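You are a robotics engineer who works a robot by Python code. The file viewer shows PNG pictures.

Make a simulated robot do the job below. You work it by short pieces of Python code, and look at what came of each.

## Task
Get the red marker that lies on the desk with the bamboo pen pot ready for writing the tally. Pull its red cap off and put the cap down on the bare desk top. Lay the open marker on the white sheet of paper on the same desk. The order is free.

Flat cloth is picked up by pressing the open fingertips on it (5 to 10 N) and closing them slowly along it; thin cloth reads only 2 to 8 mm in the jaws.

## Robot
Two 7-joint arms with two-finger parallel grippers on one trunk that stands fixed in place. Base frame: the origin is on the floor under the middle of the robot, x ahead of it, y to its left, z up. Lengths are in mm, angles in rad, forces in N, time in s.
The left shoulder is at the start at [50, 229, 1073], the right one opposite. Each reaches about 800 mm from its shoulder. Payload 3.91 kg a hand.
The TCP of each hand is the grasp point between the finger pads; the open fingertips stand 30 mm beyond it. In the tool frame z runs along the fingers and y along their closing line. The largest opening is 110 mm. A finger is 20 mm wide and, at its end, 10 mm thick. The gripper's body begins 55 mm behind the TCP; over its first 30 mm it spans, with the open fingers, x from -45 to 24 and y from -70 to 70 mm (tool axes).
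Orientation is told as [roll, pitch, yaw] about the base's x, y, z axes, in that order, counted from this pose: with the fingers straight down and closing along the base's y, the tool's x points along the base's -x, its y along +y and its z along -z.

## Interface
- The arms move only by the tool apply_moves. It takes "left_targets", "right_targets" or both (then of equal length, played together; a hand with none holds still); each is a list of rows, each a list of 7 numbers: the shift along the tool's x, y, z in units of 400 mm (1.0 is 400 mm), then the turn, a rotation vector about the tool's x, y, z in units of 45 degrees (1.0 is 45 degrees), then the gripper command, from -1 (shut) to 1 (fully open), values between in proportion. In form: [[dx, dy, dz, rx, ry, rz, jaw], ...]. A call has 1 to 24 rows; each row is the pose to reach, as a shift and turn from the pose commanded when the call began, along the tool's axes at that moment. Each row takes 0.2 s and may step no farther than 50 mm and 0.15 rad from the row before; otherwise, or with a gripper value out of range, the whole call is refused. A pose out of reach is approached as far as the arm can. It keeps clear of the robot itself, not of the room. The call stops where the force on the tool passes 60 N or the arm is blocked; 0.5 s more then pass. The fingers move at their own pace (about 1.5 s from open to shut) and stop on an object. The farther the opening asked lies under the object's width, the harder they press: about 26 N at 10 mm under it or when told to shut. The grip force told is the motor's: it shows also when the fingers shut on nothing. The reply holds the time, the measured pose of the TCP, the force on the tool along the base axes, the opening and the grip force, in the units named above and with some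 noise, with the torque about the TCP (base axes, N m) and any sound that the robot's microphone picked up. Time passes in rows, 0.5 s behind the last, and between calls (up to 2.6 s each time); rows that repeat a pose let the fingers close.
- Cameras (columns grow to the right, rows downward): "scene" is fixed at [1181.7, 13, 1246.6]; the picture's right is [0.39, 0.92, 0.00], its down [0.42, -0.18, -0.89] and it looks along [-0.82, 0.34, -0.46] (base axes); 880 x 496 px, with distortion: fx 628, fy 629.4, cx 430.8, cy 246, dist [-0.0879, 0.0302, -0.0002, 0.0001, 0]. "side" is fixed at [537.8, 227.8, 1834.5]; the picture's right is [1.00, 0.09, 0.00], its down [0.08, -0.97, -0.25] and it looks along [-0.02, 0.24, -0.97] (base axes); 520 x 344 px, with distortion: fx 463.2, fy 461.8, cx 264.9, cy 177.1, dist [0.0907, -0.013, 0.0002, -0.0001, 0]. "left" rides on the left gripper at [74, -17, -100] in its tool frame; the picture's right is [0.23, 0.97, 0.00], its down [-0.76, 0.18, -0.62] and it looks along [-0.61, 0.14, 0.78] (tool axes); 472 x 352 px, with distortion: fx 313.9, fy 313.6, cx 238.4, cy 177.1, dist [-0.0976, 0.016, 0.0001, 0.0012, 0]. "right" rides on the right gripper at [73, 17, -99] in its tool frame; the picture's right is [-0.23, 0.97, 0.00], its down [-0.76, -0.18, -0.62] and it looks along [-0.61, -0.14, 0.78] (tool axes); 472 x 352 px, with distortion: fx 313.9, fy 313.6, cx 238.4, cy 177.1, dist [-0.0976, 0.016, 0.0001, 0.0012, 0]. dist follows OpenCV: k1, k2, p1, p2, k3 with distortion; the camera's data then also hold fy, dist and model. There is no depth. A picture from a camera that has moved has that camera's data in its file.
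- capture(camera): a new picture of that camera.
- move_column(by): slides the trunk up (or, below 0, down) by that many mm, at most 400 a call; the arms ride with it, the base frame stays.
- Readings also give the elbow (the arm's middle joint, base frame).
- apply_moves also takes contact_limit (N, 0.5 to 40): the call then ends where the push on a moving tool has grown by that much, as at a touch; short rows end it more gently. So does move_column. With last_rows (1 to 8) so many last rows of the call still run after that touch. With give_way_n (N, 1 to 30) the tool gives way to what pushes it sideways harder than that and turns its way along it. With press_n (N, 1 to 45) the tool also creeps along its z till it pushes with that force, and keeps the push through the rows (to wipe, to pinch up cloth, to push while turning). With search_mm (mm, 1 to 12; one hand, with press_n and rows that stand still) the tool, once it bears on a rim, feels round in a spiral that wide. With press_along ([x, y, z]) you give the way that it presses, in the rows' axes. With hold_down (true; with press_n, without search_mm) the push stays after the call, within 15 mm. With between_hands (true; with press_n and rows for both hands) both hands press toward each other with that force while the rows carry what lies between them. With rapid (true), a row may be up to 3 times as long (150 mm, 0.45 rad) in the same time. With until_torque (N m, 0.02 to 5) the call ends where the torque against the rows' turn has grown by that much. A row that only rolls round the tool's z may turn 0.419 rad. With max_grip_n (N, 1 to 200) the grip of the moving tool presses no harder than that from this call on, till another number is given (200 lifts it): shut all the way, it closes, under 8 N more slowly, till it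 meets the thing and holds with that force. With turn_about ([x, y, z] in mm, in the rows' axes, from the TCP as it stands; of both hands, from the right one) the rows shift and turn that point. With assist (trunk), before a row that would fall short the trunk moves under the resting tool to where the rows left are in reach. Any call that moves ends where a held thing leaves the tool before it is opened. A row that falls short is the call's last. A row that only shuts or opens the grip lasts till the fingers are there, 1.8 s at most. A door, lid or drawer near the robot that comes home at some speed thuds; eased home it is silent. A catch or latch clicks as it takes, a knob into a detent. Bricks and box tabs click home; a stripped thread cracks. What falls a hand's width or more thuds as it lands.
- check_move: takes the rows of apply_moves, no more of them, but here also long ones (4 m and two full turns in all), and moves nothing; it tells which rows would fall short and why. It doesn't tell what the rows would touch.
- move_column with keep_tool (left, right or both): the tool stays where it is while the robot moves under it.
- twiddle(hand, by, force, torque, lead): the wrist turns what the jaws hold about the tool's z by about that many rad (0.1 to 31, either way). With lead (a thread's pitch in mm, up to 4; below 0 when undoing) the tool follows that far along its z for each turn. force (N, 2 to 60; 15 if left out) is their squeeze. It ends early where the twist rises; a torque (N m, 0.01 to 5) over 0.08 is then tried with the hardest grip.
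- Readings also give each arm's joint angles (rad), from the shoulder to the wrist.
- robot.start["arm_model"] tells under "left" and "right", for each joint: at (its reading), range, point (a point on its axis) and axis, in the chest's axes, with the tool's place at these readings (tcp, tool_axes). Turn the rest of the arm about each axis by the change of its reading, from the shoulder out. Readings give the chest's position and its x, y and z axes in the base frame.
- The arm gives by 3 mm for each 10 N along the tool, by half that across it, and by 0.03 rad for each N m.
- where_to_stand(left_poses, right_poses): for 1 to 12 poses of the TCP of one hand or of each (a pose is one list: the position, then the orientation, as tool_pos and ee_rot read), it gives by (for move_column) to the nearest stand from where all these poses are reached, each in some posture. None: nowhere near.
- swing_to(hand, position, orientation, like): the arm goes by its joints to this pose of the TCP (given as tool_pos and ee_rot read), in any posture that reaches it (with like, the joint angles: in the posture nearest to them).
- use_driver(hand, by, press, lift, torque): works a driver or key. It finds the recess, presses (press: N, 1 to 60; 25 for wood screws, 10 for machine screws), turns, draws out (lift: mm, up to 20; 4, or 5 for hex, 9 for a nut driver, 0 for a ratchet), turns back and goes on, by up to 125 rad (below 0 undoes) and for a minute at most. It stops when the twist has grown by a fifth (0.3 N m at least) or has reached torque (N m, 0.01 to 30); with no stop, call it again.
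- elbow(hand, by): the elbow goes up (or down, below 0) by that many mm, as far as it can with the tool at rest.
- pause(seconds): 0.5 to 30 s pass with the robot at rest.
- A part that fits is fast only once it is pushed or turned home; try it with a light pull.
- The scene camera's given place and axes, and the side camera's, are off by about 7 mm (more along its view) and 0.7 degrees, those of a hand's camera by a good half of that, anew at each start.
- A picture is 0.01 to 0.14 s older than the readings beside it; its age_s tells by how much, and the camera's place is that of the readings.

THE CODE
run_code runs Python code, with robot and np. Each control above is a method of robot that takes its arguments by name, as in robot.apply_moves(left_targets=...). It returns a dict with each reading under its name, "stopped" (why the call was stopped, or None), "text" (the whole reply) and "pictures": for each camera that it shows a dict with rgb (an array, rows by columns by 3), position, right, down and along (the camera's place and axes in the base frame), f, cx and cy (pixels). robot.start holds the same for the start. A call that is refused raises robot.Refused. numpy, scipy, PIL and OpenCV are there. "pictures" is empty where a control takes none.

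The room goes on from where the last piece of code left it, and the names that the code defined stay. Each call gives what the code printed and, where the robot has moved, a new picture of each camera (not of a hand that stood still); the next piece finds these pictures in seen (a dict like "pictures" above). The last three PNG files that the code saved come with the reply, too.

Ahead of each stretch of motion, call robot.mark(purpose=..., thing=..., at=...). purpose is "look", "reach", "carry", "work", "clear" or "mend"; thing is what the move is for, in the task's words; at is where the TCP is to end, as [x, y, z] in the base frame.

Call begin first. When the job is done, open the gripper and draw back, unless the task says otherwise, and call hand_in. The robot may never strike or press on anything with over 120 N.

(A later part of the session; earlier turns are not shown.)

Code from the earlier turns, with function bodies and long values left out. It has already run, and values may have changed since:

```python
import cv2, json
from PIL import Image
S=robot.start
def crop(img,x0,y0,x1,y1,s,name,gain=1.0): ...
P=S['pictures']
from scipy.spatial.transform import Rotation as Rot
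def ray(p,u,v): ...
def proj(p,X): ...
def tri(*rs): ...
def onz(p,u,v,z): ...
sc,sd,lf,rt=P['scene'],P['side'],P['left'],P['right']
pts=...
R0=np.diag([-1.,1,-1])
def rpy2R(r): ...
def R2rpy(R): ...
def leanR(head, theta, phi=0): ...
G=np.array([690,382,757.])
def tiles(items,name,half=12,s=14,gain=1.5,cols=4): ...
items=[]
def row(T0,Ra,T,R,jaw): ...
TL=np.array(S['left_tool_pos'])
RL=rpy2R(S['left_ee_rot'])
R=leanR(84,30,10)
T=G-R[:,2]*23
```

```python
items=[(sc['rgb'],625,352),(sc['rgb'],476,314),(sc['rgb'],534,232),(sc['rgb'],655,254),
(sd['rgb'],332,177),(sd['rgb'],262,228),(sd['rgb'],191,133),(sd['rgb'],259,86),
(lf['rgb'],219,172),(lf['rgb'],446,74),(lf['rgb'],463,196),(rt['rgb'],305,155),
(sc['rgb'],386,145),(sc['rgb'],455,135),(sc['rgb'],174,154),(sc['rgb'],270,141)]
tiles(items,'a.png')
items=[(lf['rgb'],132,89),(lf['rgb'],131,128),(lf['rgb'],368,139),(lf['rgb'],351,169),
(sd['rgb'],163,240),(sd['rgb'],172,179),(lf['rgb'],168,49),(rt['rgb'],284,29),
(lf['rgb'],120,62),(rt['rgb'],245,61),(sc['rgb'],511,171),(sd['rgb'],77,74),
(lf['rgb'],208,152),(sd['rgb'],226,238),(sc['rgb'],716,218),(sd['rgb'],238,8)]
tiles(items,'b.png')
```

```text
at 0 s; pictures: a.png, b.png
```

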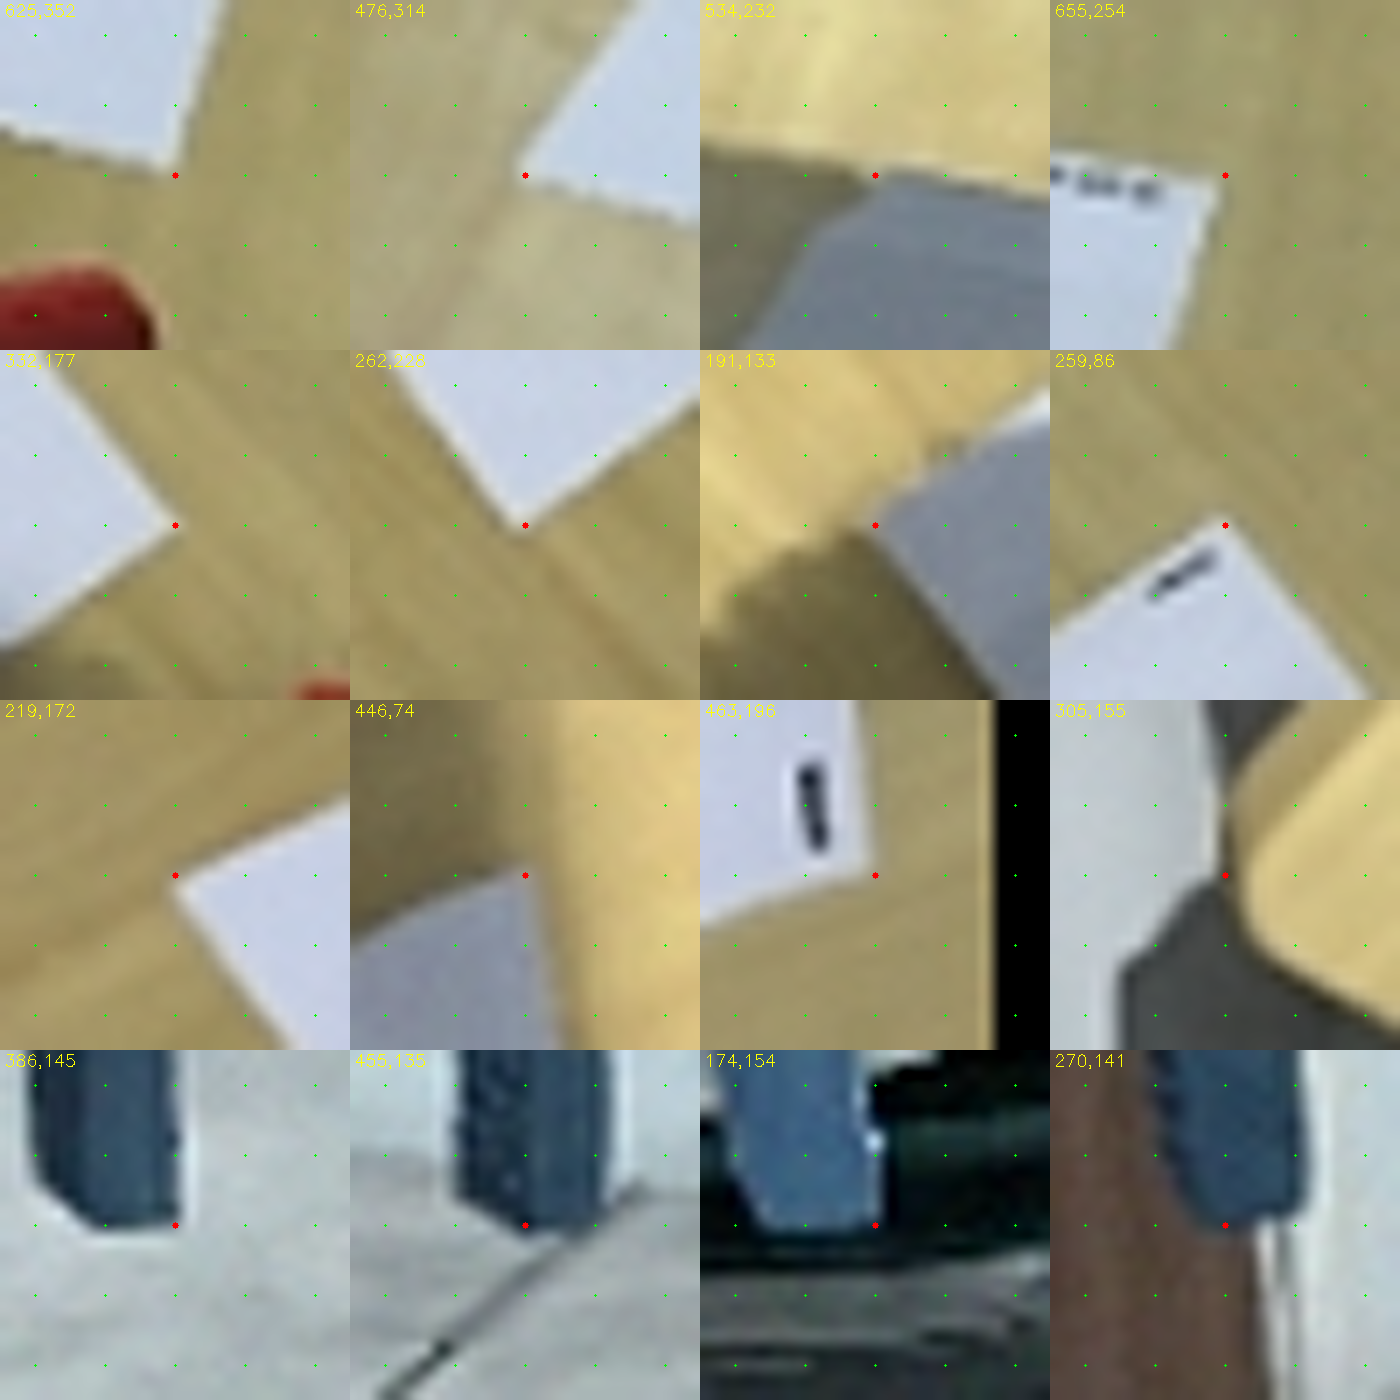

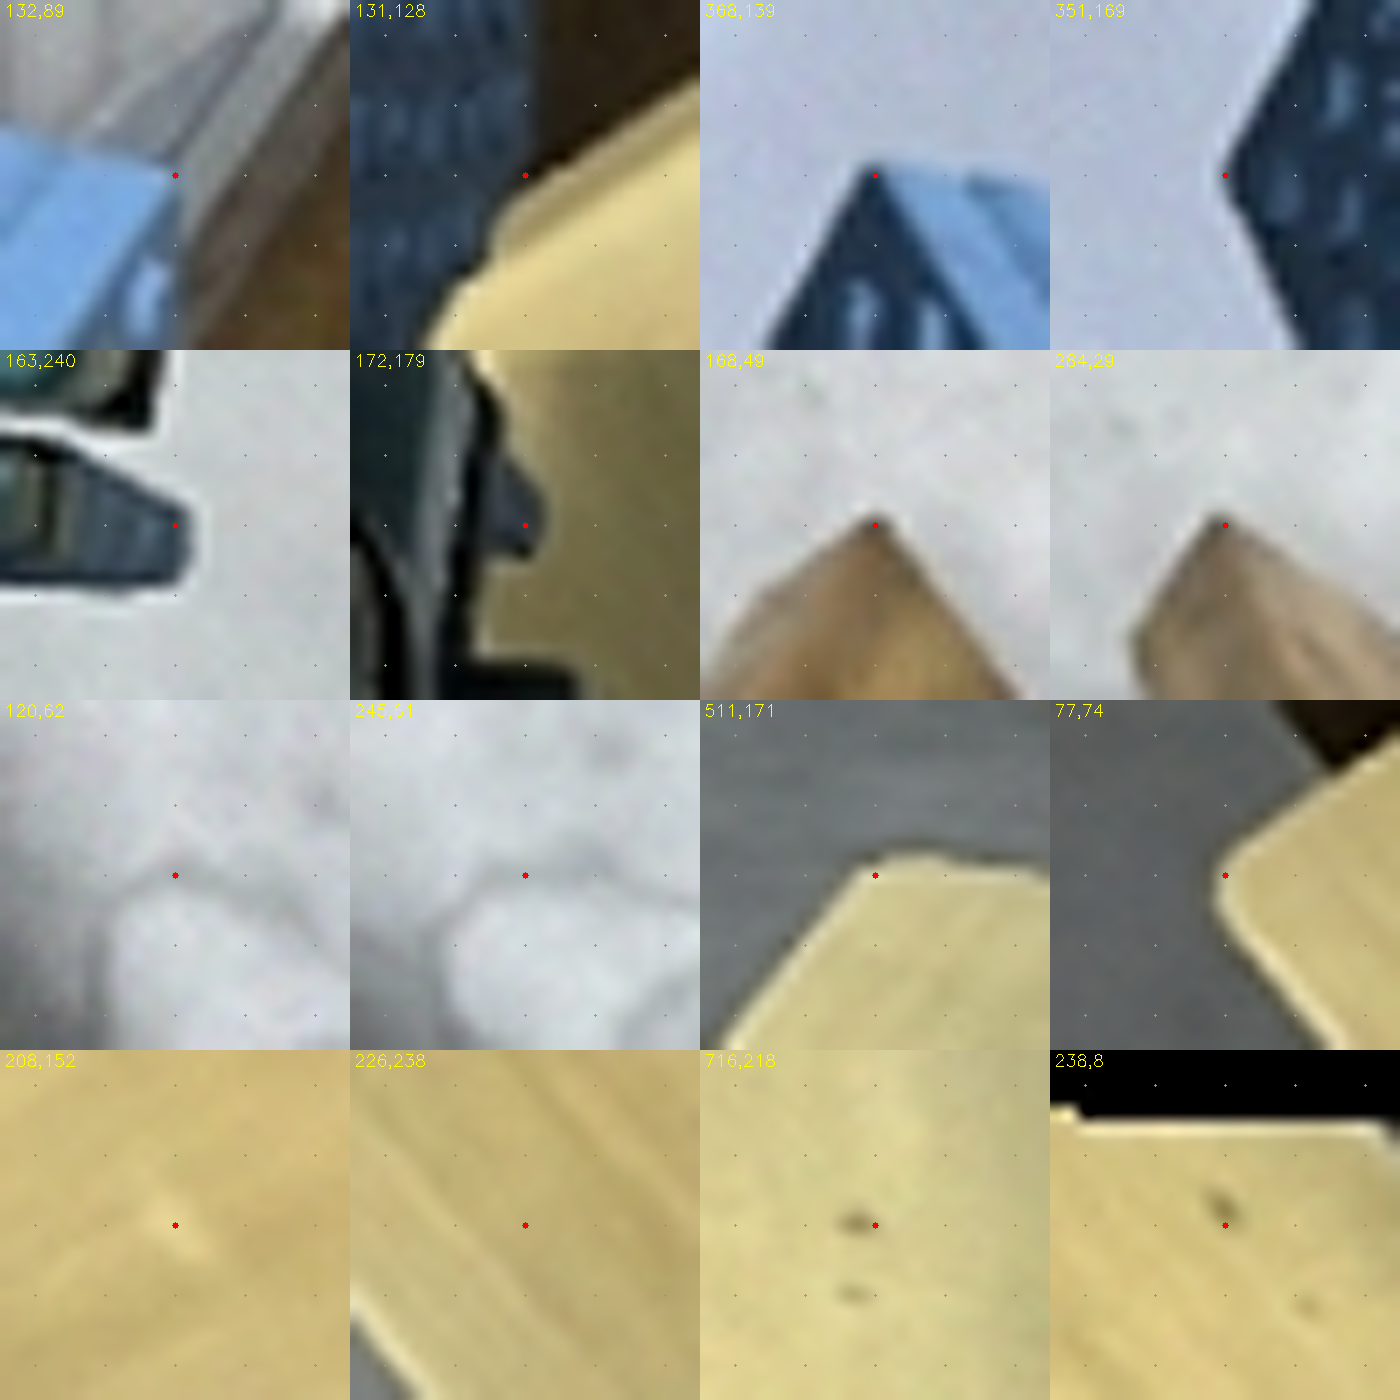

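```python
from scipy.optimize import least_squares
CAMS=['scene','side','left','right']
def corr(p,c):
    A=np.stack([p['right'],p['down'],p['along']],1)
    U,_,Vt=np.linalg.svd(A);A=U@Vt
    B=A@Rot.from_rotvec(c[3:6]).as_matrix()
    q=dict(p);q['position']=np.array(p['position'])+A@c[:3]
    q['right'],q['down'],q['along']=B.T
    return q
TR=np.array(S['right_tool_pos']);RR=rpy2R(S['right_ee_rot'])
# fingertip observations: cam name, picture, T,R, sx, y, uv
FO=[('left',lf,TL,RL,1,-55,(132.2,88.8)),('left',lf,TL,RL,-1,-55,(131.6,127)),('left',lf,TL,RL,1,55,(367.8,137.9)),('left',lf,TL,RL,-1,55,(350.6,169.2)),
('right',rt,TR,RR,1,-55,(134.2,141.0)),('right',rt,TR,RR,-1,-55,(148.9,170)),('right',rt,TR,RR,1,55,(355.2,94.2)),('right',rt,TR,RR,-1,55,(355.7,129.3)),
('scene',sc,TL,RL,-1,-55,(386.5,145.2)),('scene',sc,TL,RL,-1,55,(455.2,135.6)),('scene',sc,TR,RR,-1,-55,(174.4,154.4)),('scene',sc,TR,RR,-1,55,(268.8,141.7)),
('side',sd,TL,RL,-1,-55,(164.3,239.2))]
PO={'A':[('scene',sc,(624.8,352.1)),('side',sd,(332.2,177.2))],
'B':[('scene',sc,(475.1,314.1)),('side',sd,(261.5,228.9)),('left',lf,(218.6,172.5))],
'C':[('scene',sc,(534.6,231.4)),('side',sd,(190.6,132.8)),('left',lf,(446.2,73.5))],
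'D':[('scene',sc,(654.6,254.4)),('side',sd,(258.9,85.2)),('left',lf,(463,195.9))],
'k1':[('scene',sc,(714.7,217.8)),('side',sd,(237.7,6.8))],
'k2':[('scene',sc,(714.5,222.9)),('side',sd,(243.8,13.8))],
'nw':[('scene',sc,(511.5,169.8)),('side',sd,(76.2,75))],
'leg':[('left',lf,(168,48)),('right',rt,(283.7,28))]}
PLANE=['A','B','k1','k2','nw']
def ba(extra=None):
    names=list(PO)
    x0=np.r_[np.zeros(24),10,30,748,np.concatenate([tri(*[ray(p,*uv) for c,p,uv in PO[n]])[0] for n in names])]
    def res(x):
        C={c:x[6*i:6*i+6] for i,c in enumerate(CAMS)};hw,tz,zd=x[24:27];X=dict(zip(names,x[27:].reshape(-1,3)))
        r=[]
        for c,p,T,R,sx,y,uv in FO: r+=list((proj(corr(p,C[c]),T+R@[sx*hw,y,tz])[0]-uv)/0.8)
        for n in names:
            for c,p,uv in PO[n]: r+=list((proj(corr(p,C[c]),X[n])[0]-uv)/0.5)
        for c in CAMS:
            k=1 if c in('scene','side') else .6
            r+=list(C[c]/(k*np.array([6,6,10,.01,.01,.01])))
        r+=[(hw-10)/1,(tz-30)/1,X['leg'][2]/2]+[(X[n][2]-zd)/1 for n in PLANE]
        if extra: r+=extra(C,X,zd)
        return np.array(r)
    s=least_squares(res,x0,x_scale='jac');x=s.x
    cov=np.linalg.inv(s.jac.T@s.jac)
    C={c:x[6*i:6*i+6] for i,c in enumerate(CAMS)};X=dict(zip(names,x[27:].reshape(-1,3)))
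    print('cost',s.cost,'hw,tz,zd',x[24:27],np.sqrt(np.diag(cov))[24:33]);print(np.round(s.fun,1))
    return C,X,x[26]
CC,X,ZD=ba()
print(CC);print(X)
for a,b in ('AB','BC','CD','DA'):print(np.linalg.norm(X[a]-X[b]))
sc2,sd2,lf2,rt2=[corr(P[c],CC[c]) for c in CAMS]
for k,(a,b,c) in pts.items(): print(k,*tri(ray(sc2,*a),ray(sd2,*b)))
print('desk corner',onz(rt2,305.5,157,ZD),onz(sd2,293,343,ZD),onz(sd2,448,213,ZD),onz(sd2,250,2,ZD))
zc=tri(ray(sc2,783,482),ray(sd2,485,228.5))[0][2]
print('cab',onz(sc2,325,370,zc),onz(sc2,208,495,zc),onz(sd2,336,343,zc))
print('pens',tri(ray(sc2,713,304),ray(sd2,405.5,172)),tri(ray(sc2,697,304),ray(sd2,402,179.5)))
```

```text
cost 8.22511629831397 hw,tz,zd [  9.579  29.887 749.318] [0.154 0.944 1.827 1.662 1.861 1.897 1.205 0.981 1.626]
[ 0.3  0.1 -0.3  0.1 -0.1 -0.1  0.  -0.2 -0.2 -0.1  0.  -0.1 -0.   0.   0.1  0.2  0.5 -0.5 -0.4  0.6  0.8 -0.5 -1.1  0.4  0.4  0.1 -0.   0.  -0.
 -0.   0.3  0.1 -0.1 -0.4 -0.4 -0.2  0.1  0.2 -0.4  0.3  0.1  0.2  0.1  0.  -0.1  0.2  0.   0.  -0.1 -0.1  0.2 -0.1 -0.1  0.1  0.1 -0.1 -0.  -0.4
  0.2  0.1  0.1 -0.  -0.1  0.   1.2  0.4  0.6  0.3  1.3  0.2  0.2  0.   1.   0.1  0.3 -0.3 -1.5 -0.2  0.7  0.2 -0.7  0.5 -0.7  0.2 -1.1 -0.1 -0.5
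  0.2 -0.4 -0.1  0.   0.   0.3 -0.1  0.  -0.3]
{'scene': array([7.472, 2.405, 6.457, 0.003, 0.013, 0.002]), 'side': array([ 1.203,  0.09 ,  9.807,  0.001,  0.003, -0.003]), 'left': array([-5.49 , -0.593,  4.066,  0.001, -0.004,  0.003]), 'right': array([-2.657,  0.811, -6.348, -0.001, -0.003,  0.001])}
{'A': array([678.719, 518.055, 749.36 ]), 'B': array([521.319, 379.24 , 749.621]), 'C': array([327.204, 598.077, 751.545]), 'D': array([482.087, 739.664, 751.284]), 'k1': array([406.974, 956.045, 749.235]), 'k2': array([424.702, 937.273, 749.339]), 'nw': array([ 27.528, 723.783, 749.032]), 'leg': array([615.106, 184.423,   0.047])}
209.86733104919526
292.5296635300351
209.84699203512895
296.2741705953388
paperA [679.    518.557 750.032] [0.2, 0.2]
paperB [522.398 380.875 749.319] [0.2, 0.2]
paperC [328.171 598.052 750.107] [0.6, 0.6]
paperD [484.052 736.944 753.541] [0.2, 0.2]
deskNW [ 26.018 725.175 746.336] [1.4, 1.4]
capend [706.527 490.294 757.609] [0.4, 0.4]
capbase [703.003 454.869 758.085] [0.1, 0.1]
tail [691.604 351.777 758.849] [0.4, 0.4]
potTop [842.648 480.076 853.952] [0.3, 0.3]
cab [980.835 408.389 862.282] [1.9, 1.9]
desk corner [618.549 130.806 749.318] [612.223 137.693 749.318] [949.351 456.031 749.318] [437.41  972.823 749.318]
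cab [702.368 120.739 862.282] [814.895  -1.076 862.282] [687.595 155.28  862.282]
pens (array([806.559, 501.002, 902.181]), [0.6, 0.6]) (array([799.999, 484.726, 902.437]), [0.2, 0.2])
at 0 s; pictures: none, as the robot has not moved
```

```python
def jaw(w): return float(np.clip(w/55-1,-1,1))
tail=np.array([691.6,351.8,758.6]);capend=np.array([706.5,490.3,758.6]);u0=(capend-tail)/np.linalg.norm(capend-tail)
def pose(G,hd,th,ph,off=(5,0,26.5)):
    R=leanR(hd,th,ph);return np.array(G)-R@np.array(off),R
def wd(T,R,hand,zs):
    W=T-R[:,2]*190;return np.linalg.norm(W-[50,229 if hand=='left' else -229,zs])
G=tail+u0*40
up=np.array([0,0,120.])
hu=-97;uh=np.array([np.cos(np.radians(hu)),np.sin(np.radians(hu)),0])
capH=np.array([520,272,815.]);GH=capH-uh*82
L=[pose(G+[-12,-15,60],77,33,7),pose(G,77,33,7),pose(G+[-15,0,50],77,33,7),pose((G+GH)/2+[0,0,30],-10,33,3),pose(GH,hu,33,0),pose(GH,hu,33,0),pose(GH-uh*25,hu,33,0),pose([520,460,815],-30,33,0),pose([520,540,800],41,33,0),pose([520,540,759],41,33,0)]
Rr=[(TR-up,RR)]*3+[pose([440,150,870],40,22,0),pose(capH+uh*40+[0,0,40],hu+180,45,0),pose(capH,hu+180,45,0),pose(capH+uh*25,hu+180,45,0),pose([540,260,805],65,45,0),pose([565,285,790],46,45,0),pose([565,285,758],46,45,0)]
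for a,b in zip(L,Rr): print(a[0],round(wd(*a,'left',954)),b[0],round(wd(*b,'right',954)))
r=robot.check_move(left_targets=[row(TL,RL,T+up,R,0) for T,R in L],right_targets=[row(TR,RR,T+up,R,0) for T,R in Rr])
print(r['text'])
```

```text
[678.613 367.277 843.362] 590 [410.2  79.1 913. ] 497
[690.613 382.277 783.362] 601 [410.2  79.1 913. ] 497
[675.613 382.277 833.362] 587 [410.2  79.1 913. ] 497
[603.079 375.544 841.714] 487 [435.947 146.599 896.443] 482
[531.241 363.552 839.948] 550 [513.272 217.209 877.274] 549
[531.241 363.552 839.948] 550 [518.147 256.911 837.274] 573
[534.288 388.366 839.948] 564 [515.101 232.097 837.274] 556
[511.132 465.12  839.948] 472 [533.575 246.222 827.274] 554
[512.272 533.282 824.948] 452 [554.439 274.064 812.274] 578
[512.272 533.282 783.948] 451 [554.439 274.064 780.274] 579
every row is in reach
at 0 s; pictures: scene, side
```

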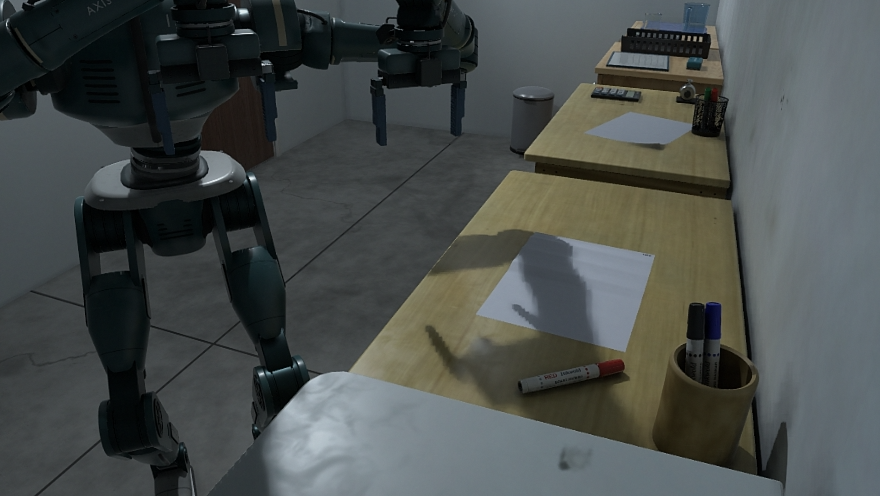

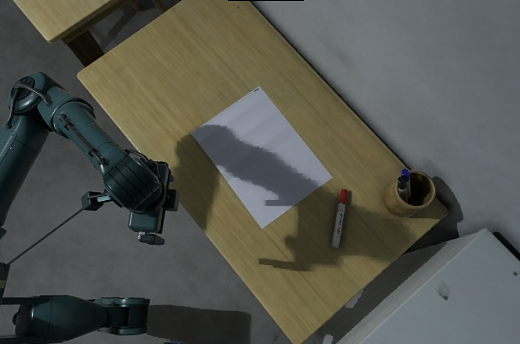

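```python
from scipy.interpolate import PchipInterpolator
from scipy.spatial.transform import Slerp
cmd={'left':[TL.copy(),R0.copy(),110.],'right':[TR.copy(),R0.copy(),110.]}
def meas(r,h): return np.array(r[h+'_tool_pos'],float),rpy2R(r[h+'_ee_rot'])
def ease(n,a=0.25):
    t=(np.arange(n)+.5)/n;v=np.minimum(1,np.minimum(t,1-t)/a);return np.cumsum(v)/v.sum()
def bez(Ps,s):
    Ps=[np.array(p,float) for p in Ps]
    while len(Ps)>1: Ps=[a*(1-s)+b*s for a,b in zip(Ps,Ps[1:])]
    return Ps[0]
def path(h,T,R,w,n,via=()):
    T0,Ra,w0=cmd[h];sl=Slerp([0,1],Rot.from_matrix([Ra,R]))
    return [(bez([T0,*via,T],s),sl(min(s,1)).as_matrix(),w0+(w-w0)*s) for s in ease(n)]
def mkrows(paths):
    kw={}
    for h,p in paths.items():
        T0,Ra,_=cmd[h];pT,pR=T0,Ra;ms=ma=0
        for T,R,w in p:
            ms=max(ms,np.linalg.norm(T-pT));ma=max(ma,Rot.from_matrix(pR.T@R).magnitude());pT,pR=T,R
        print(h,'max step',round(ms,1),round(ma,3));assert ms<50 and ma<0.15
        kw[h+'_targets']=[[float(v) for v in row(T0,Ra,T,R,jaw(w))] for T,R,w in p]
    return kw
def go(paths,check=True,**k):
    global last
    kw=mkrows(paths)
    if check:
        t=robot.check_move(**kw)['text'];assert t=='every row is in reach',t
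    r=robot.apply_moves(**kw,**k);last=r
    for h,p in paths.items():
        cmd[h]=[p[-1][0].copy(),p[-1][1].copy(),p[-1][2]]
        if r['stopped']: cmd[h][0],cmd[h][1]=meas(r,h)
        T,R=meas(r,h);print(h,'aim',p[-1][0],'err',T-p[-1][0],Rot.from_matrix(R@p[-1][1].T).as_rotvec())
    print(r['stopped']);print(r['text']);return r
Tg,Rg=pose(G,77,33,7)
robot.mark(purpose='reach',thing='red marker',at=[float(v) for v in Tg])
r=robot.move_column(by=-120);print(r['text'])
for h in cmd: cmd[h][0]=meas(r,h)[0]
if not r['stopped']:
    Tp=Tg+[-7,-8,48]
    r=go({'left':path('left',Tp,Rg,38,15,via=[[560,365,875]])})
```

```text
t: 2.0
left_tool_pos: [336.5, 370.2, 865.2]
left_ee_rot: [-0.001, -0.001, 0.001]
left_wrist_force: [0.1, -0.2, 0.1]
left_moment: [0.01, 0.02, 0.01]
left_opening: 109.7
left_finger_force: 0.1
left_joint angles: [0.953, 1.37, -0.515, 2.108, 1.703, -2.012, 0.707]
left_elbow: [120.8, 532.6, 919.6]
right_tool_pos: [409.3, 78.5, 914.6]
right_ee_rot: [0.001, -0.001, 0.001]
right_wrist_force: [-0.5, 0.5, -0.1]
right_moment: [0.01, -0.02, 0.04]
right_opening: 110.0
right_finger_force: 0.0
right_joint angles: [1.623, -0.073, -1.127, 1.375, 1.536, -2.012, 1.452]
right_elbow: [353.3, -187.6, 976.4]
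trunk travel left (down, up): [-173.0, 330.0]
chest position: [0.7, 0.3, 951.8]
chest axes: [[1.0, 0.0, 0.0002], [0.0, 1.0, 0.0001], [-0.0002, -0.0001, 1.0]]
left max step 35.5 0.131
left aim [683.613 374.277 831.362] err [-0.413 -1.977 -0.662] [ 0.001 -0.001  0.004]
None
t: 5.4
left_tool_pos: [683.2, 372.3, 830.7]
left_ee_rot: [-0.146, -0.572, 1.427]
left_wrist_force: [-0.6, -0.4, 0.3]
left_moment: [-0.02, 0.03, -0.01]
left_opening: 38.0
left_finger_force: 0.1
left_joint angles: [1.531, 0.358, -1.211, 0.6, 0.686, -1.597, 1.539]
left_elbow: [349.0, 320.5, 948.7]
right_tool_pos: [408.9, 77.3, 912.9]
right_ee_rot: [0.001, -0.001, 0.001]
right_wrist_force: [-0.4, -0.4, -0.4]
right_moment: [0.02, -0.02, -0.01]
right_opening: 110.0
right_finger_force: 0.0
right_joint angles: [1.623, -0.073, -1.127, 1.375, 1.534, -2.012, 1.452]
right_elbow: [353.3, -187.6, 976.4]
left joints allow a turn about the tool's z of: [4.538, -1.571]
trunk travel left (down, up): [-173.0, 330.0]
chest position: [0.4, -0.6, 951.1]
chest axes: [[1.0, 0.0, -0.0001], [0.0, 1.0, 0.0002], [0.0001, -0.0002, 1.0]]
at 5 s; pictures: scene, right, left, side
```

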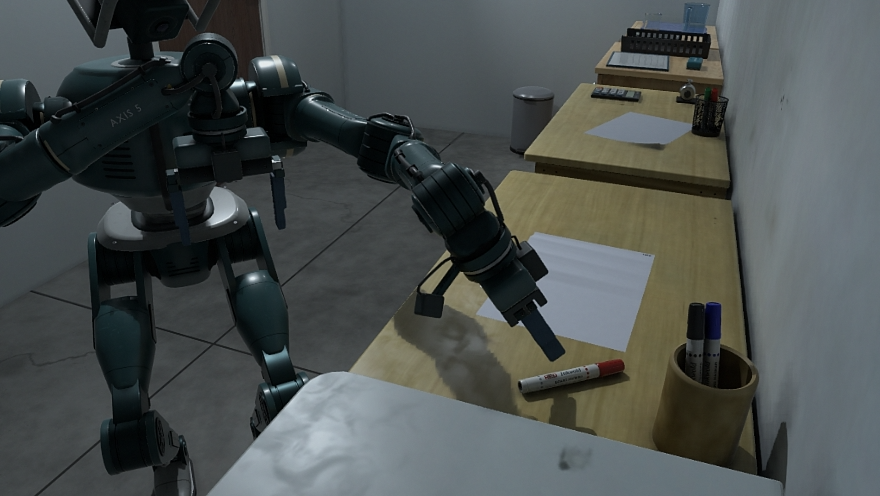

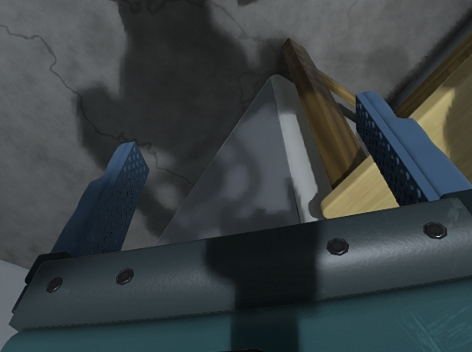

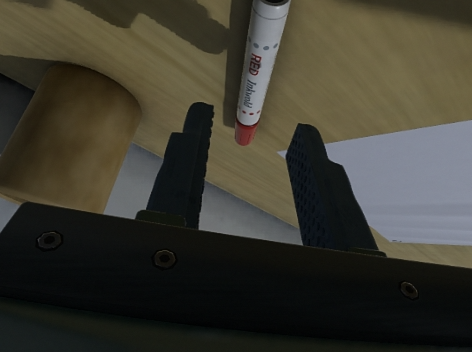

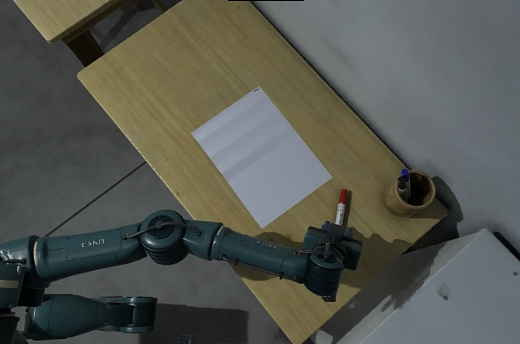

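```python
V1=dict(seen);r1=last
def overlay(p,c,box,s,name,pts=(),lines=(),gain=1.6):
    q=corr(p,CC[c]);x0,y0,x1,y1=box
    im=cv2.resize(p['rgb'][y0:y1,x0:x1],None,fx=s,fy=s,interpolation=cv2.INTER_CUBIC)
    im=np.clip(255*(im/255.)**0.75*gain*0.8,0,255).astype(np.uint8)
    f=lambda X:[tuple(int(round(v)) for v in (uv-[x0,y0]+.5)*s) for uv in proj(q,X)]
    for X_ in pts: cv2.circle(im,f(X_)[0],3,(0,255,0),-1)
    for l in lines:
        a=f(l)
        for i in range(len(a)-1): cv2.line(im,a[i],a[i+1],(0,255,255),1)
    Image.fromarray(im).save(name)
def ring(c,u,r):
    a=np.cross(u,[0,0,1]);a/=np.linalg.norm(a);b=np.cross(u,a)
    return [c+r*(np.cos(t)*a+np.sin(t)*b) for t in np.linspace(0,2*np.pi,33)]
def tips(r,h):
    T,R=meas(r,h);w=r[h+'_opening']/2
    return [T+R@[x,y,30] for x in(-9.6,9.6) for y in(-w,w)]
rings=[ring(tail+u0*d,u0,9.3) for d in (0,104,139.5)]
overlay(V1['left'],'left',(170,0,340,170),6,'a.png',tips(r1,'left')+[X['A']],rings)
overlay(V1['scene'],'scene',(490,290,650,410),7,'b.png',tips(r1,'left')+[X['A']],rings)
crop(V1['left']['rgb'],260,100,472,260,5,'c.png',1.6)
```

```text
at 5 s; pictures: a.png, b.png, c.png
```

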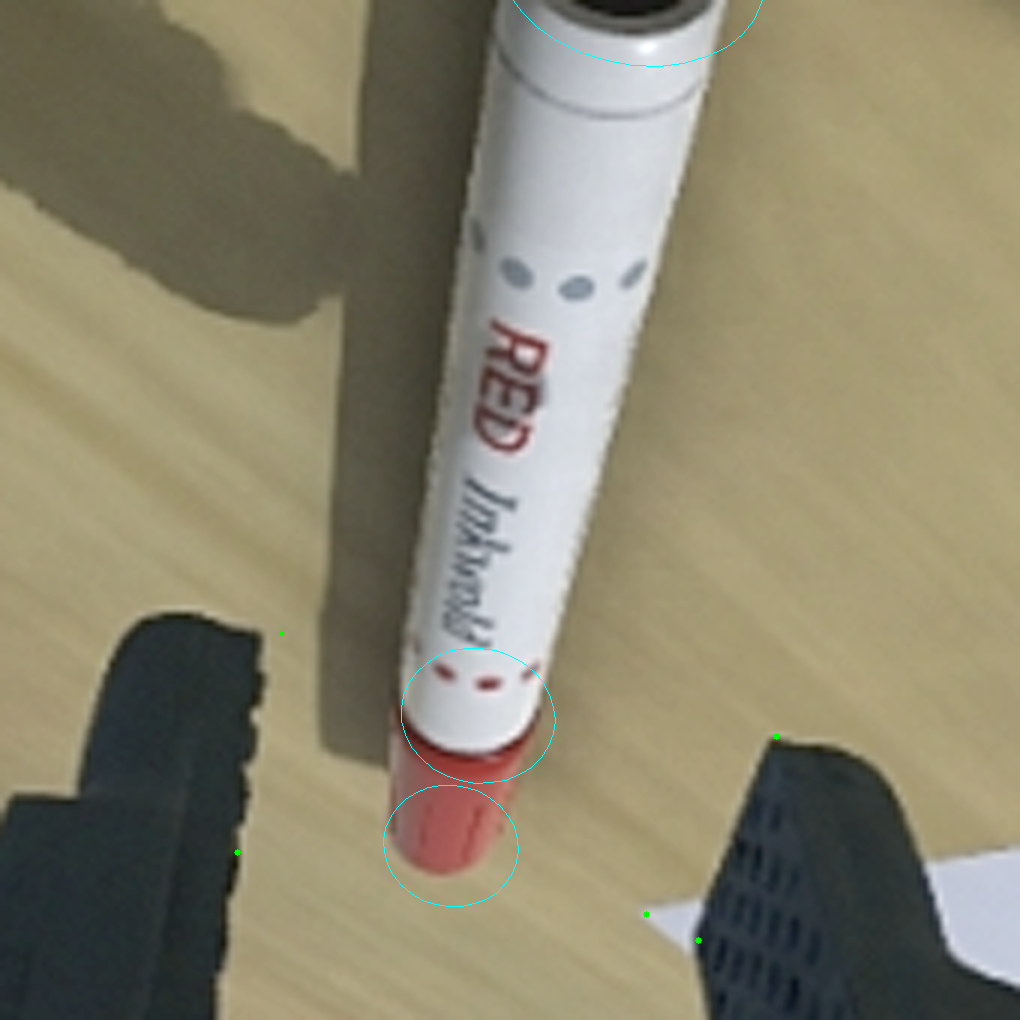

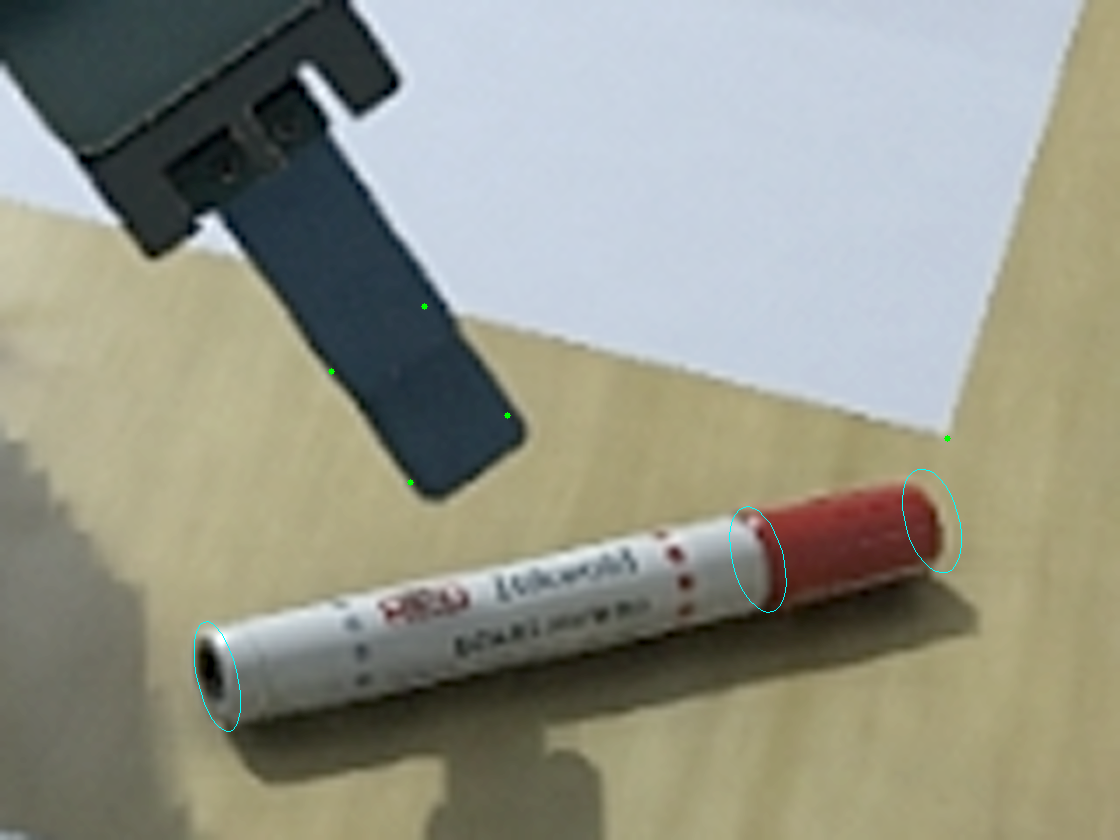

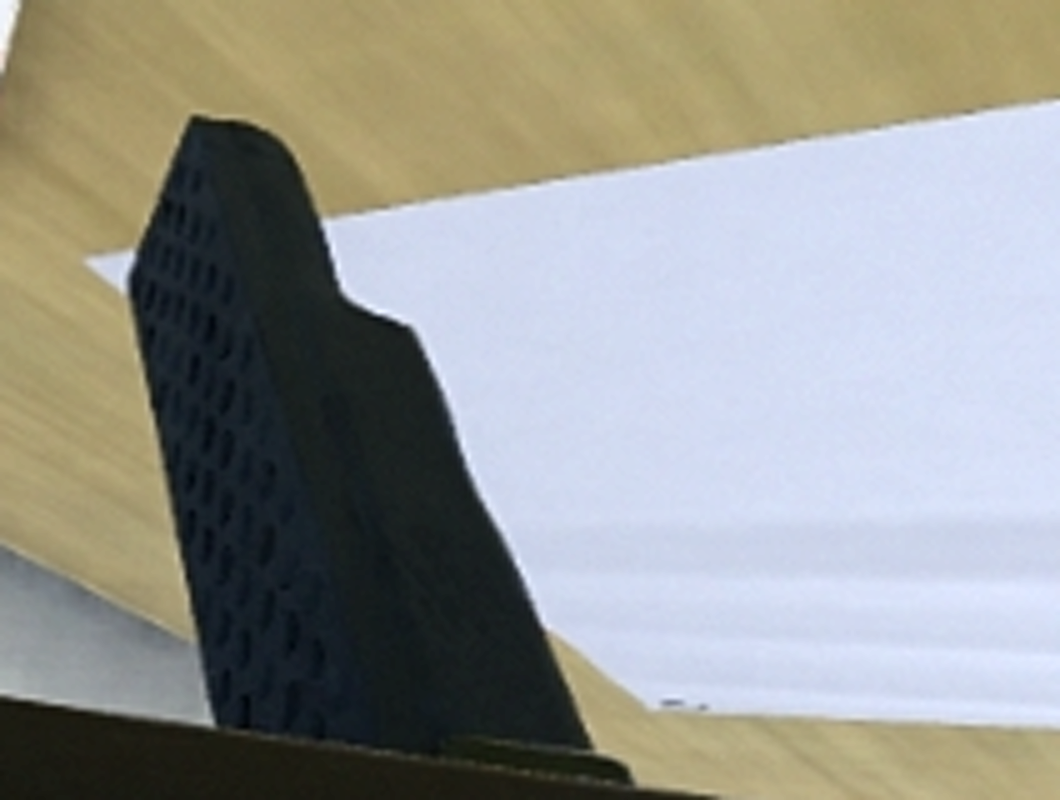

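```python
def uvc(x,y,x0,y0,s): return (x0+x/s-.5,y0+y/s-.5)
l1=V1['left'];s1=V1['scene']
PO['A'].append(('left',l1,uvc(82,258,260,100,5)));PO['D'].append(('left',l1,uvc(652,711,260,100,5)))
CC,X,ZD=ba();print(CC,X)
sil=[ray(corr(l1,CC['left']),*uvc(x,y,170,0,6)) for x,y in ((491,100),(703,100),(457,300),(647,300),(426,500),(593,500),(402,680),(546,680))]
sil+=[ray(corr(s1,CC['scene']),*uvc(x,y,490,290,7)) for x,y in ((300,610),(500,566),(700,521),(300,708),(500,662),(700,617))]
def f(x):
    a=np.array([x[0],352,x[1]]);b=np.array([x[2],452,x[3]]);u=(b-a)/np.linalg.norm(b-a)
    return [abs((o-a)@np.cross(d,u))/np.linalg.norm(np.cross(d,u))-x[4] for o,d in sil]
s=least_squares(f,[692,758,703,758,8.5]);print(s.x,s.fun)
crop(V1['side']['rgb'],180,75,345,240,6,'a.png',1.5)
```

```text
cost 8.625334405720164 hw,tz,zd [  9.591  29.912 749.078] [0.154 0.899 1.501 0.509 1.563 1.326 0.896 0.738 1.44 ]
[ 0.3  0.2 -0.3  0.2 -0.1 -0.2 -0.  -0.3 -0.2 -0.2  0.  -0.1 -0.  -0.   0.1  0.2  0.3 -0.6 -0.7  0.5  1.1 -0.5 -1.1  0.3  0.2  0.1  0.1  0.1  0.1
  0.   0.1  0.   0.2  0.2 -0.1 -0.5 -0.4 -0.2  0.   0.3 -0.5  0.3  0.2  0.2  0.2  0.1 -0.1  0.1 -0.1 -0.2 -0.   0.3 -0.1 -0.1  0.2 -0.  -0.1 -0.
  0.1 -0.1 -0.1 -0.5  0.2  0.1  0.1 -0.1 -0.1  0.1  1.2  0.5  0.5  0.3  1.4  0.2  0.2 -0.1  0.8  0.1  0.4 -0.2 -1.5 -0.2  0.7  0.  -0.8  0.5 -0.7
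  0.2 -1.1 -0.3 -0.5  0.3 -0.4 -0.1  0.   0.2  0.3 -0.1 -0.  -0.3]
{'scene': array([7.341, 2.722, 5.094, 0.003, 0.014, 0.002]), 'side': array([ 0.905, -0.442,  8.396,  0.001,  0.004, -0.002]), 'left': array([-5.368, -0.791,  4.039,  0.   , -0.005,  0.003]), 'right': array([-2.637,  0.618, -6.35 , -0.002, -0.003,  0.002])} {'A': array([679.974, 517.86 , 749.243]), 'B': array([522.025, 379.157, 749.367]), 'C': array([327.746, 598.401, 751.116]), 'D': array([482.967, 740.171, 750.741]), 'k1': array([408.067, 956.534, 748.95 ]), 'k2': array([425.796, 937.739, 749.055]), 'nw': array([ 28.072, 724.318, 748.775]), 'leg': array([616.349, 184.11 ,   0.065])}
[692.323 757.952 703.848 759.522   7.991] [-0.244 -0.021  0.092 -0.097  0.256 -0.01   0.026  0.271 -0.049 -0.083 -0.016 -0.04  -0.12   0.035]
at 5 s; pictures: a.png
```

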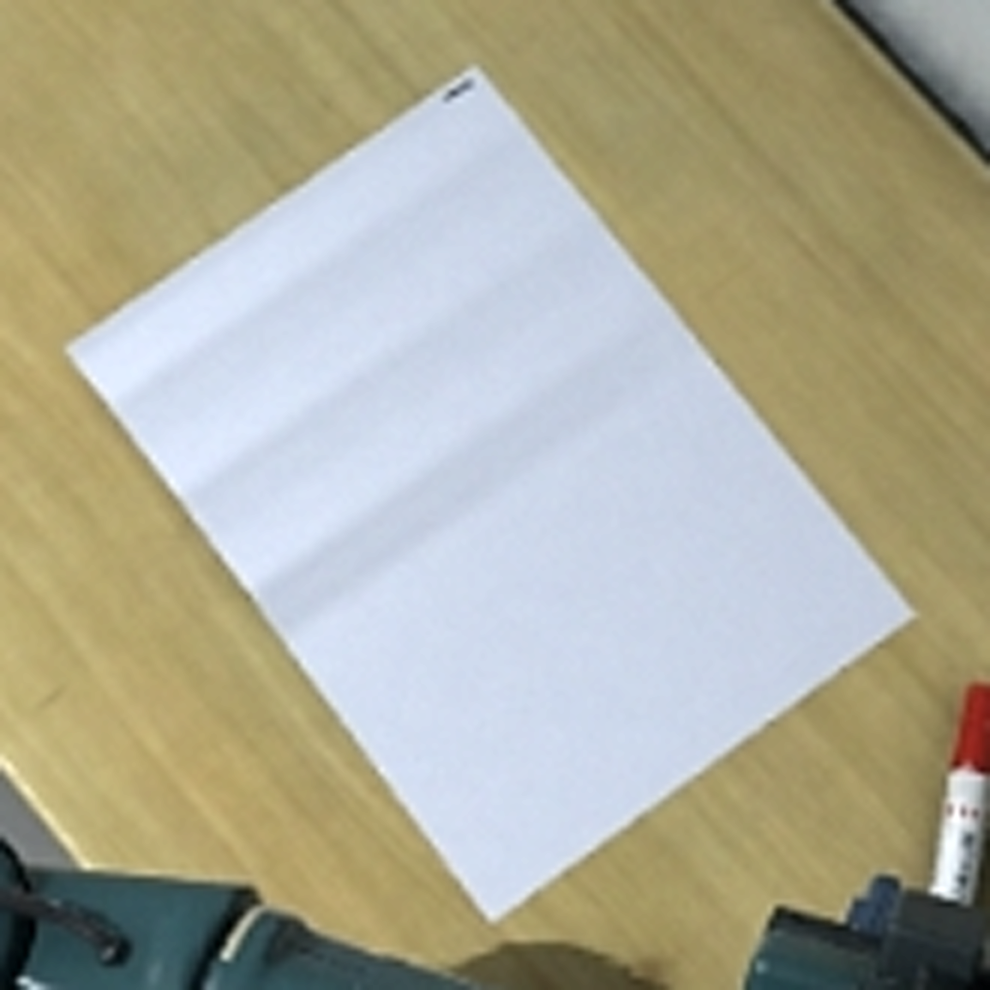

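```python
G=np.array([696.9,392,758.5])
Tg,Rg=pose(G,77,33,7,off=(5,0,25.6));print(Tg,wd(Tg,Rg,'left',951))
cmd['left'][0]=meas(last,'left')[0]
p=path('left',Tg+[0,0,3.5],Rg,29,9,via=[Tg+[0,0,22]])
p+=[(Tg+[0,0,dz],Rg,29) for dz in (2.3,1.4,0.6,-0.1,-0.7)]
r=go({'left':p},contact_limit=3)
```

```text
[691.834 383.164 782.513] 602.4924382363359
left max step 8.0 0.0
left aim [691.834 383.164 781.813] err [0.766 2.136 1.587] [ 0.001 -0.001  0.004]
stopped in row 14 (left hand): the force on the tool changed by as much as was asked; the commanded pose now lies on the row's line, as far along as the tool got
t: 9.6
left_tool_pos: [692.6, 385.3, 783.4]
left_ee_rot: [-0.146, -0.572, 1.427]
left_wrist_force: [0.2, -0.1, 0.2]
left_moment: [-0.01, 0.02, 0.0]
left_opening: 29.3
left_finger_force: 0.2
left_joint angles: [1.471, 0.312, -1.203, 0.464, 0.661, -1.466, 1.517]
left_elbow: [350.2, 304.4, 926.0]
right_tool_pos: [408.8, 77.3, 912.9]
right_ee_rot: [0.001, -0.001, 0.001]
right_wrist_force: [-0.7, 0.0, 0.4]
right_moment: [-0.01, 0.01, 0.01]
right_opening: 110.0
right_finger_force: 0.1
right_joint angles: [1.623, -0.073, -1.127, 1.375, 1.534, -2.012, 1.452]
right_elbow: [355.9, -187.7, 974.7]
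left joints allow a turn about the tool's z of: [4.538, -1.571]
trunk travel left (down, up): [-171.0, 332.0]
chest position: [0.3, -0.5, 951.0]
chest axes: [[1.0, 0.0, 0.0001], [0.0, 1.0, 0.0], [-0.0001, 0.0, 1.0]]
stopped in row 14 (left hand): the force on the tool changed by as much as was asked; the commanded pose now lies on the row's line, as far along as the tool got
at 10 s; pictures: scene, left, side
```

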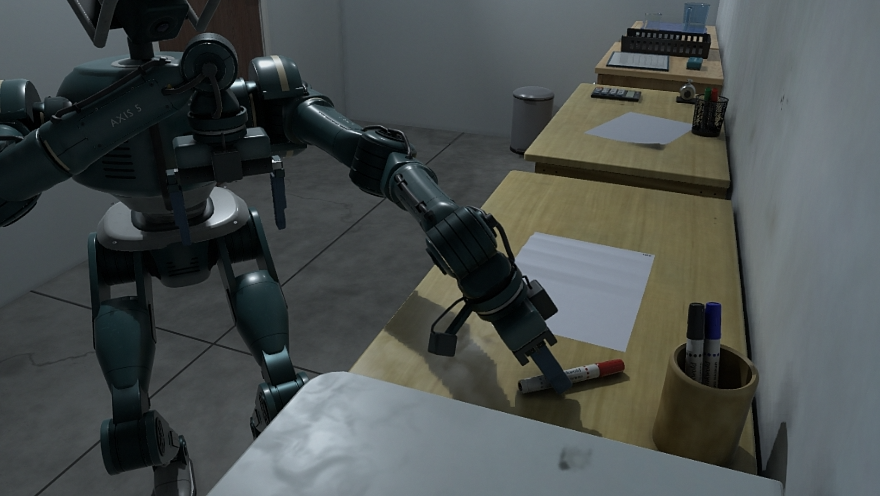

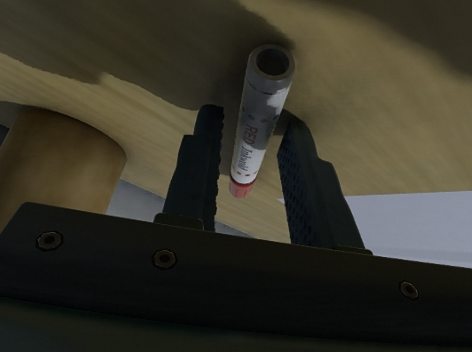

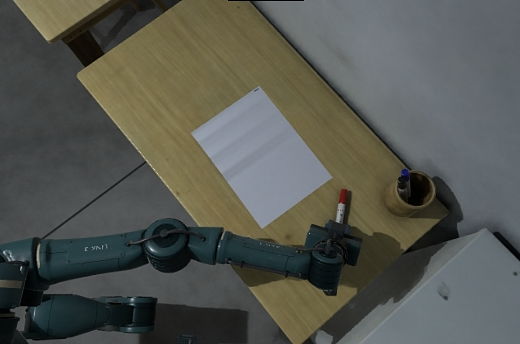

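```python
cmd['left'][1]=Rg.copy()
T0=cmd['left'][0].copy()
p=[(T0+[0,0,dz],Rg,w) for dz,w in ((0,23),(-.3,17),(-.6,10),(-.8,0),(-.8,0))]
r=go({'left':p})
```

```text
left max step 0.3 0
left aim [692.6 385.3 782.6] err [-0.1 -0.1  0.7] [ 0.    -0.003  0.001]
None
t: 11.1
left_tool_pos: [692.5, 385.2, 783.3]
left_ee_rot: [-0.149, -0.572, 1.426]
left_wrist_force: [-0.1, 0.5, 3.2]
left_moment: [-0.02, -0.03, 0.03]
left_opening: 14.9
left_finger_force: 23.3
left_joint angles: [1.47, 0.314, -1.203, 0.469, 0.661, -1.466, 1.52]
left_elbow: [349.5, 306.3, 928.2]
right_tool_pos: [408.7, 77.3, 913.0]
right_ee_rot: [0.001, -0.001, 0.001]
right_wrist_force: [-0.2, 0.0, -0.4]
right_moment: [0.03, -0.01, 0.0]
right_opening: 110.0
right_finger_force: 0.1
right_joint angles: [1.621, -0.073, -1.127, 1.375, 1.534, -2.012, 1.452]
right_elbow: [355.9, -187.7, 974.7]
left joints allow a turn about the tool's z of: [4.538, -1.571]
trunk travel left (down, up): [-171.0, 332.0]
chest position: [0.1, -0.6, 951.1]
chest axes: [[1.0, 0.0, 0.0003], [0.0, 1.0, 0.0001], [-0.0003, -0.0001, 1.0]]
at 11 s; pictures: scene, left, side
```

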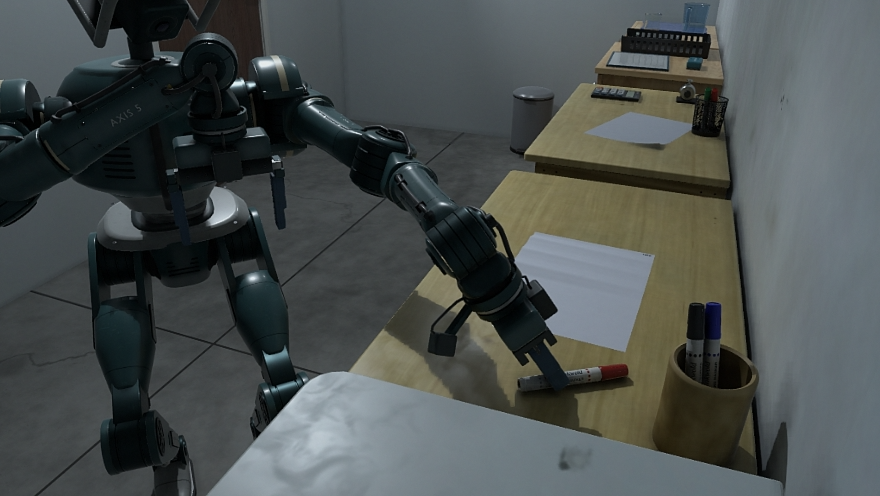

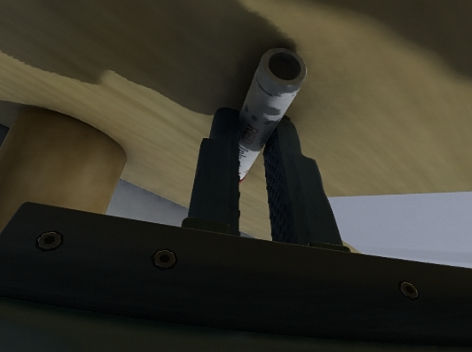

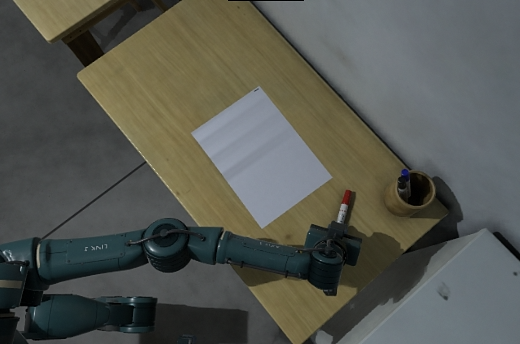

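```python
r2=last;V2=dict(seen)
OFF=np.array([5,0,26.5])
G0=cmd['left'][0]+Rg@OFF
capH=np.array([522,278,812.]);GH=capH-uh*78
n=24
sr=ease(n,0.13);sp=ease(n,0.15)
pl=[]
for a,b in zip(sr,sp):
    g=bez([G0,G0+[-8,0,85],GH+[50,10,10],GH],b)
    T,R=pose(g,77+(hu-77)*a,33,7*(1-a),OFF);pl.append((T,R,0))
TRp,RRp=pose(capH+uh*30+[0,0,36],hu+180,45,0,OFF)
cmd['right'][0]=meas(last,'right')[0]
pr=path('right',TRp,RRp,36,n)
print([round(wd(T,R,'left',951)) for T,R,w in pl]);print([round(T[2]) for T,R,w in pl])
robot.mark(purpose='carry',thing='red marker',at=[float(v) for v in pl[-1][0]])
r=go({'left':pl,'right':pr})
```

```text
[601, 594, 583, 569, 556, 544, 533, 524, 517, 512, 508, 507, 507, 508, 511, 515, 519, 525, 530, 536, 542, 548, 551, 552]
[784, 789, 797, 807, 815, 823, 829, 834, 838, 842, 844, 845, 846, 847, 846, 846, 845, 843, 842, 840, 839, 838, 837, 837]
left max step 10.7 0.146
right max step 10.8 0.09
left aim [532.754 365.582 836.948] err [-0.754 -0.482 -0.048] [ 0.003 -0.001  0.001]
right aim [516.491 233.134 870.274] err [ 0.809  0.866 -0.674] [0.001 0.002 0.001]
None
t: 16.3
left_tool_pos: [532.0, 365.1, 836.9]
left_ee_rot: [0.001, -0.573, -1.693]
left_wrist_force: [0.3, 0.1, -0.5]
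left_moment: [-0.02, -0.02, 0.04]
left_opening: 14.9
left_finger_force: 23.2
left_joint angles: [1.333, 0.885, -0.925, 1.026, 1.789, -1.873, -1.475]
left_elbow: [258.5, 459.4, 913.3]
right_tool_pos: [517.3, 234.0, 869.6]
right_ee_rot: [0.003, -0.786, 1.448]
right_wrist_force: [0.3, -0.6, -0.1]
right_moment: [-0.02, 0.01, 0.03]
right_opening: 37.1
right_finger_force: 0.0
right_joint angles: [1.477, -0.206, -1.18, 0.944, 1.532, -1.107, -0.393]
right_elbow: [349.5, -150.4, 927.0]
left joints allow a turn about the tool's z of: [1.396, -4.538]
right joints allow a turn about the tool's z of: [3.316, -2.618]
trunk travel left (down, up): [-171.0, 332.0]
chest position: [0.9, 0.4, 950.4]
chest axes: [[1.0, 0.0, -0.0001], [0.0, 1.0, 0.0], [0.0001, 0.0, 1.0]]
at 16 s; pictures: scene, right, left, side
```

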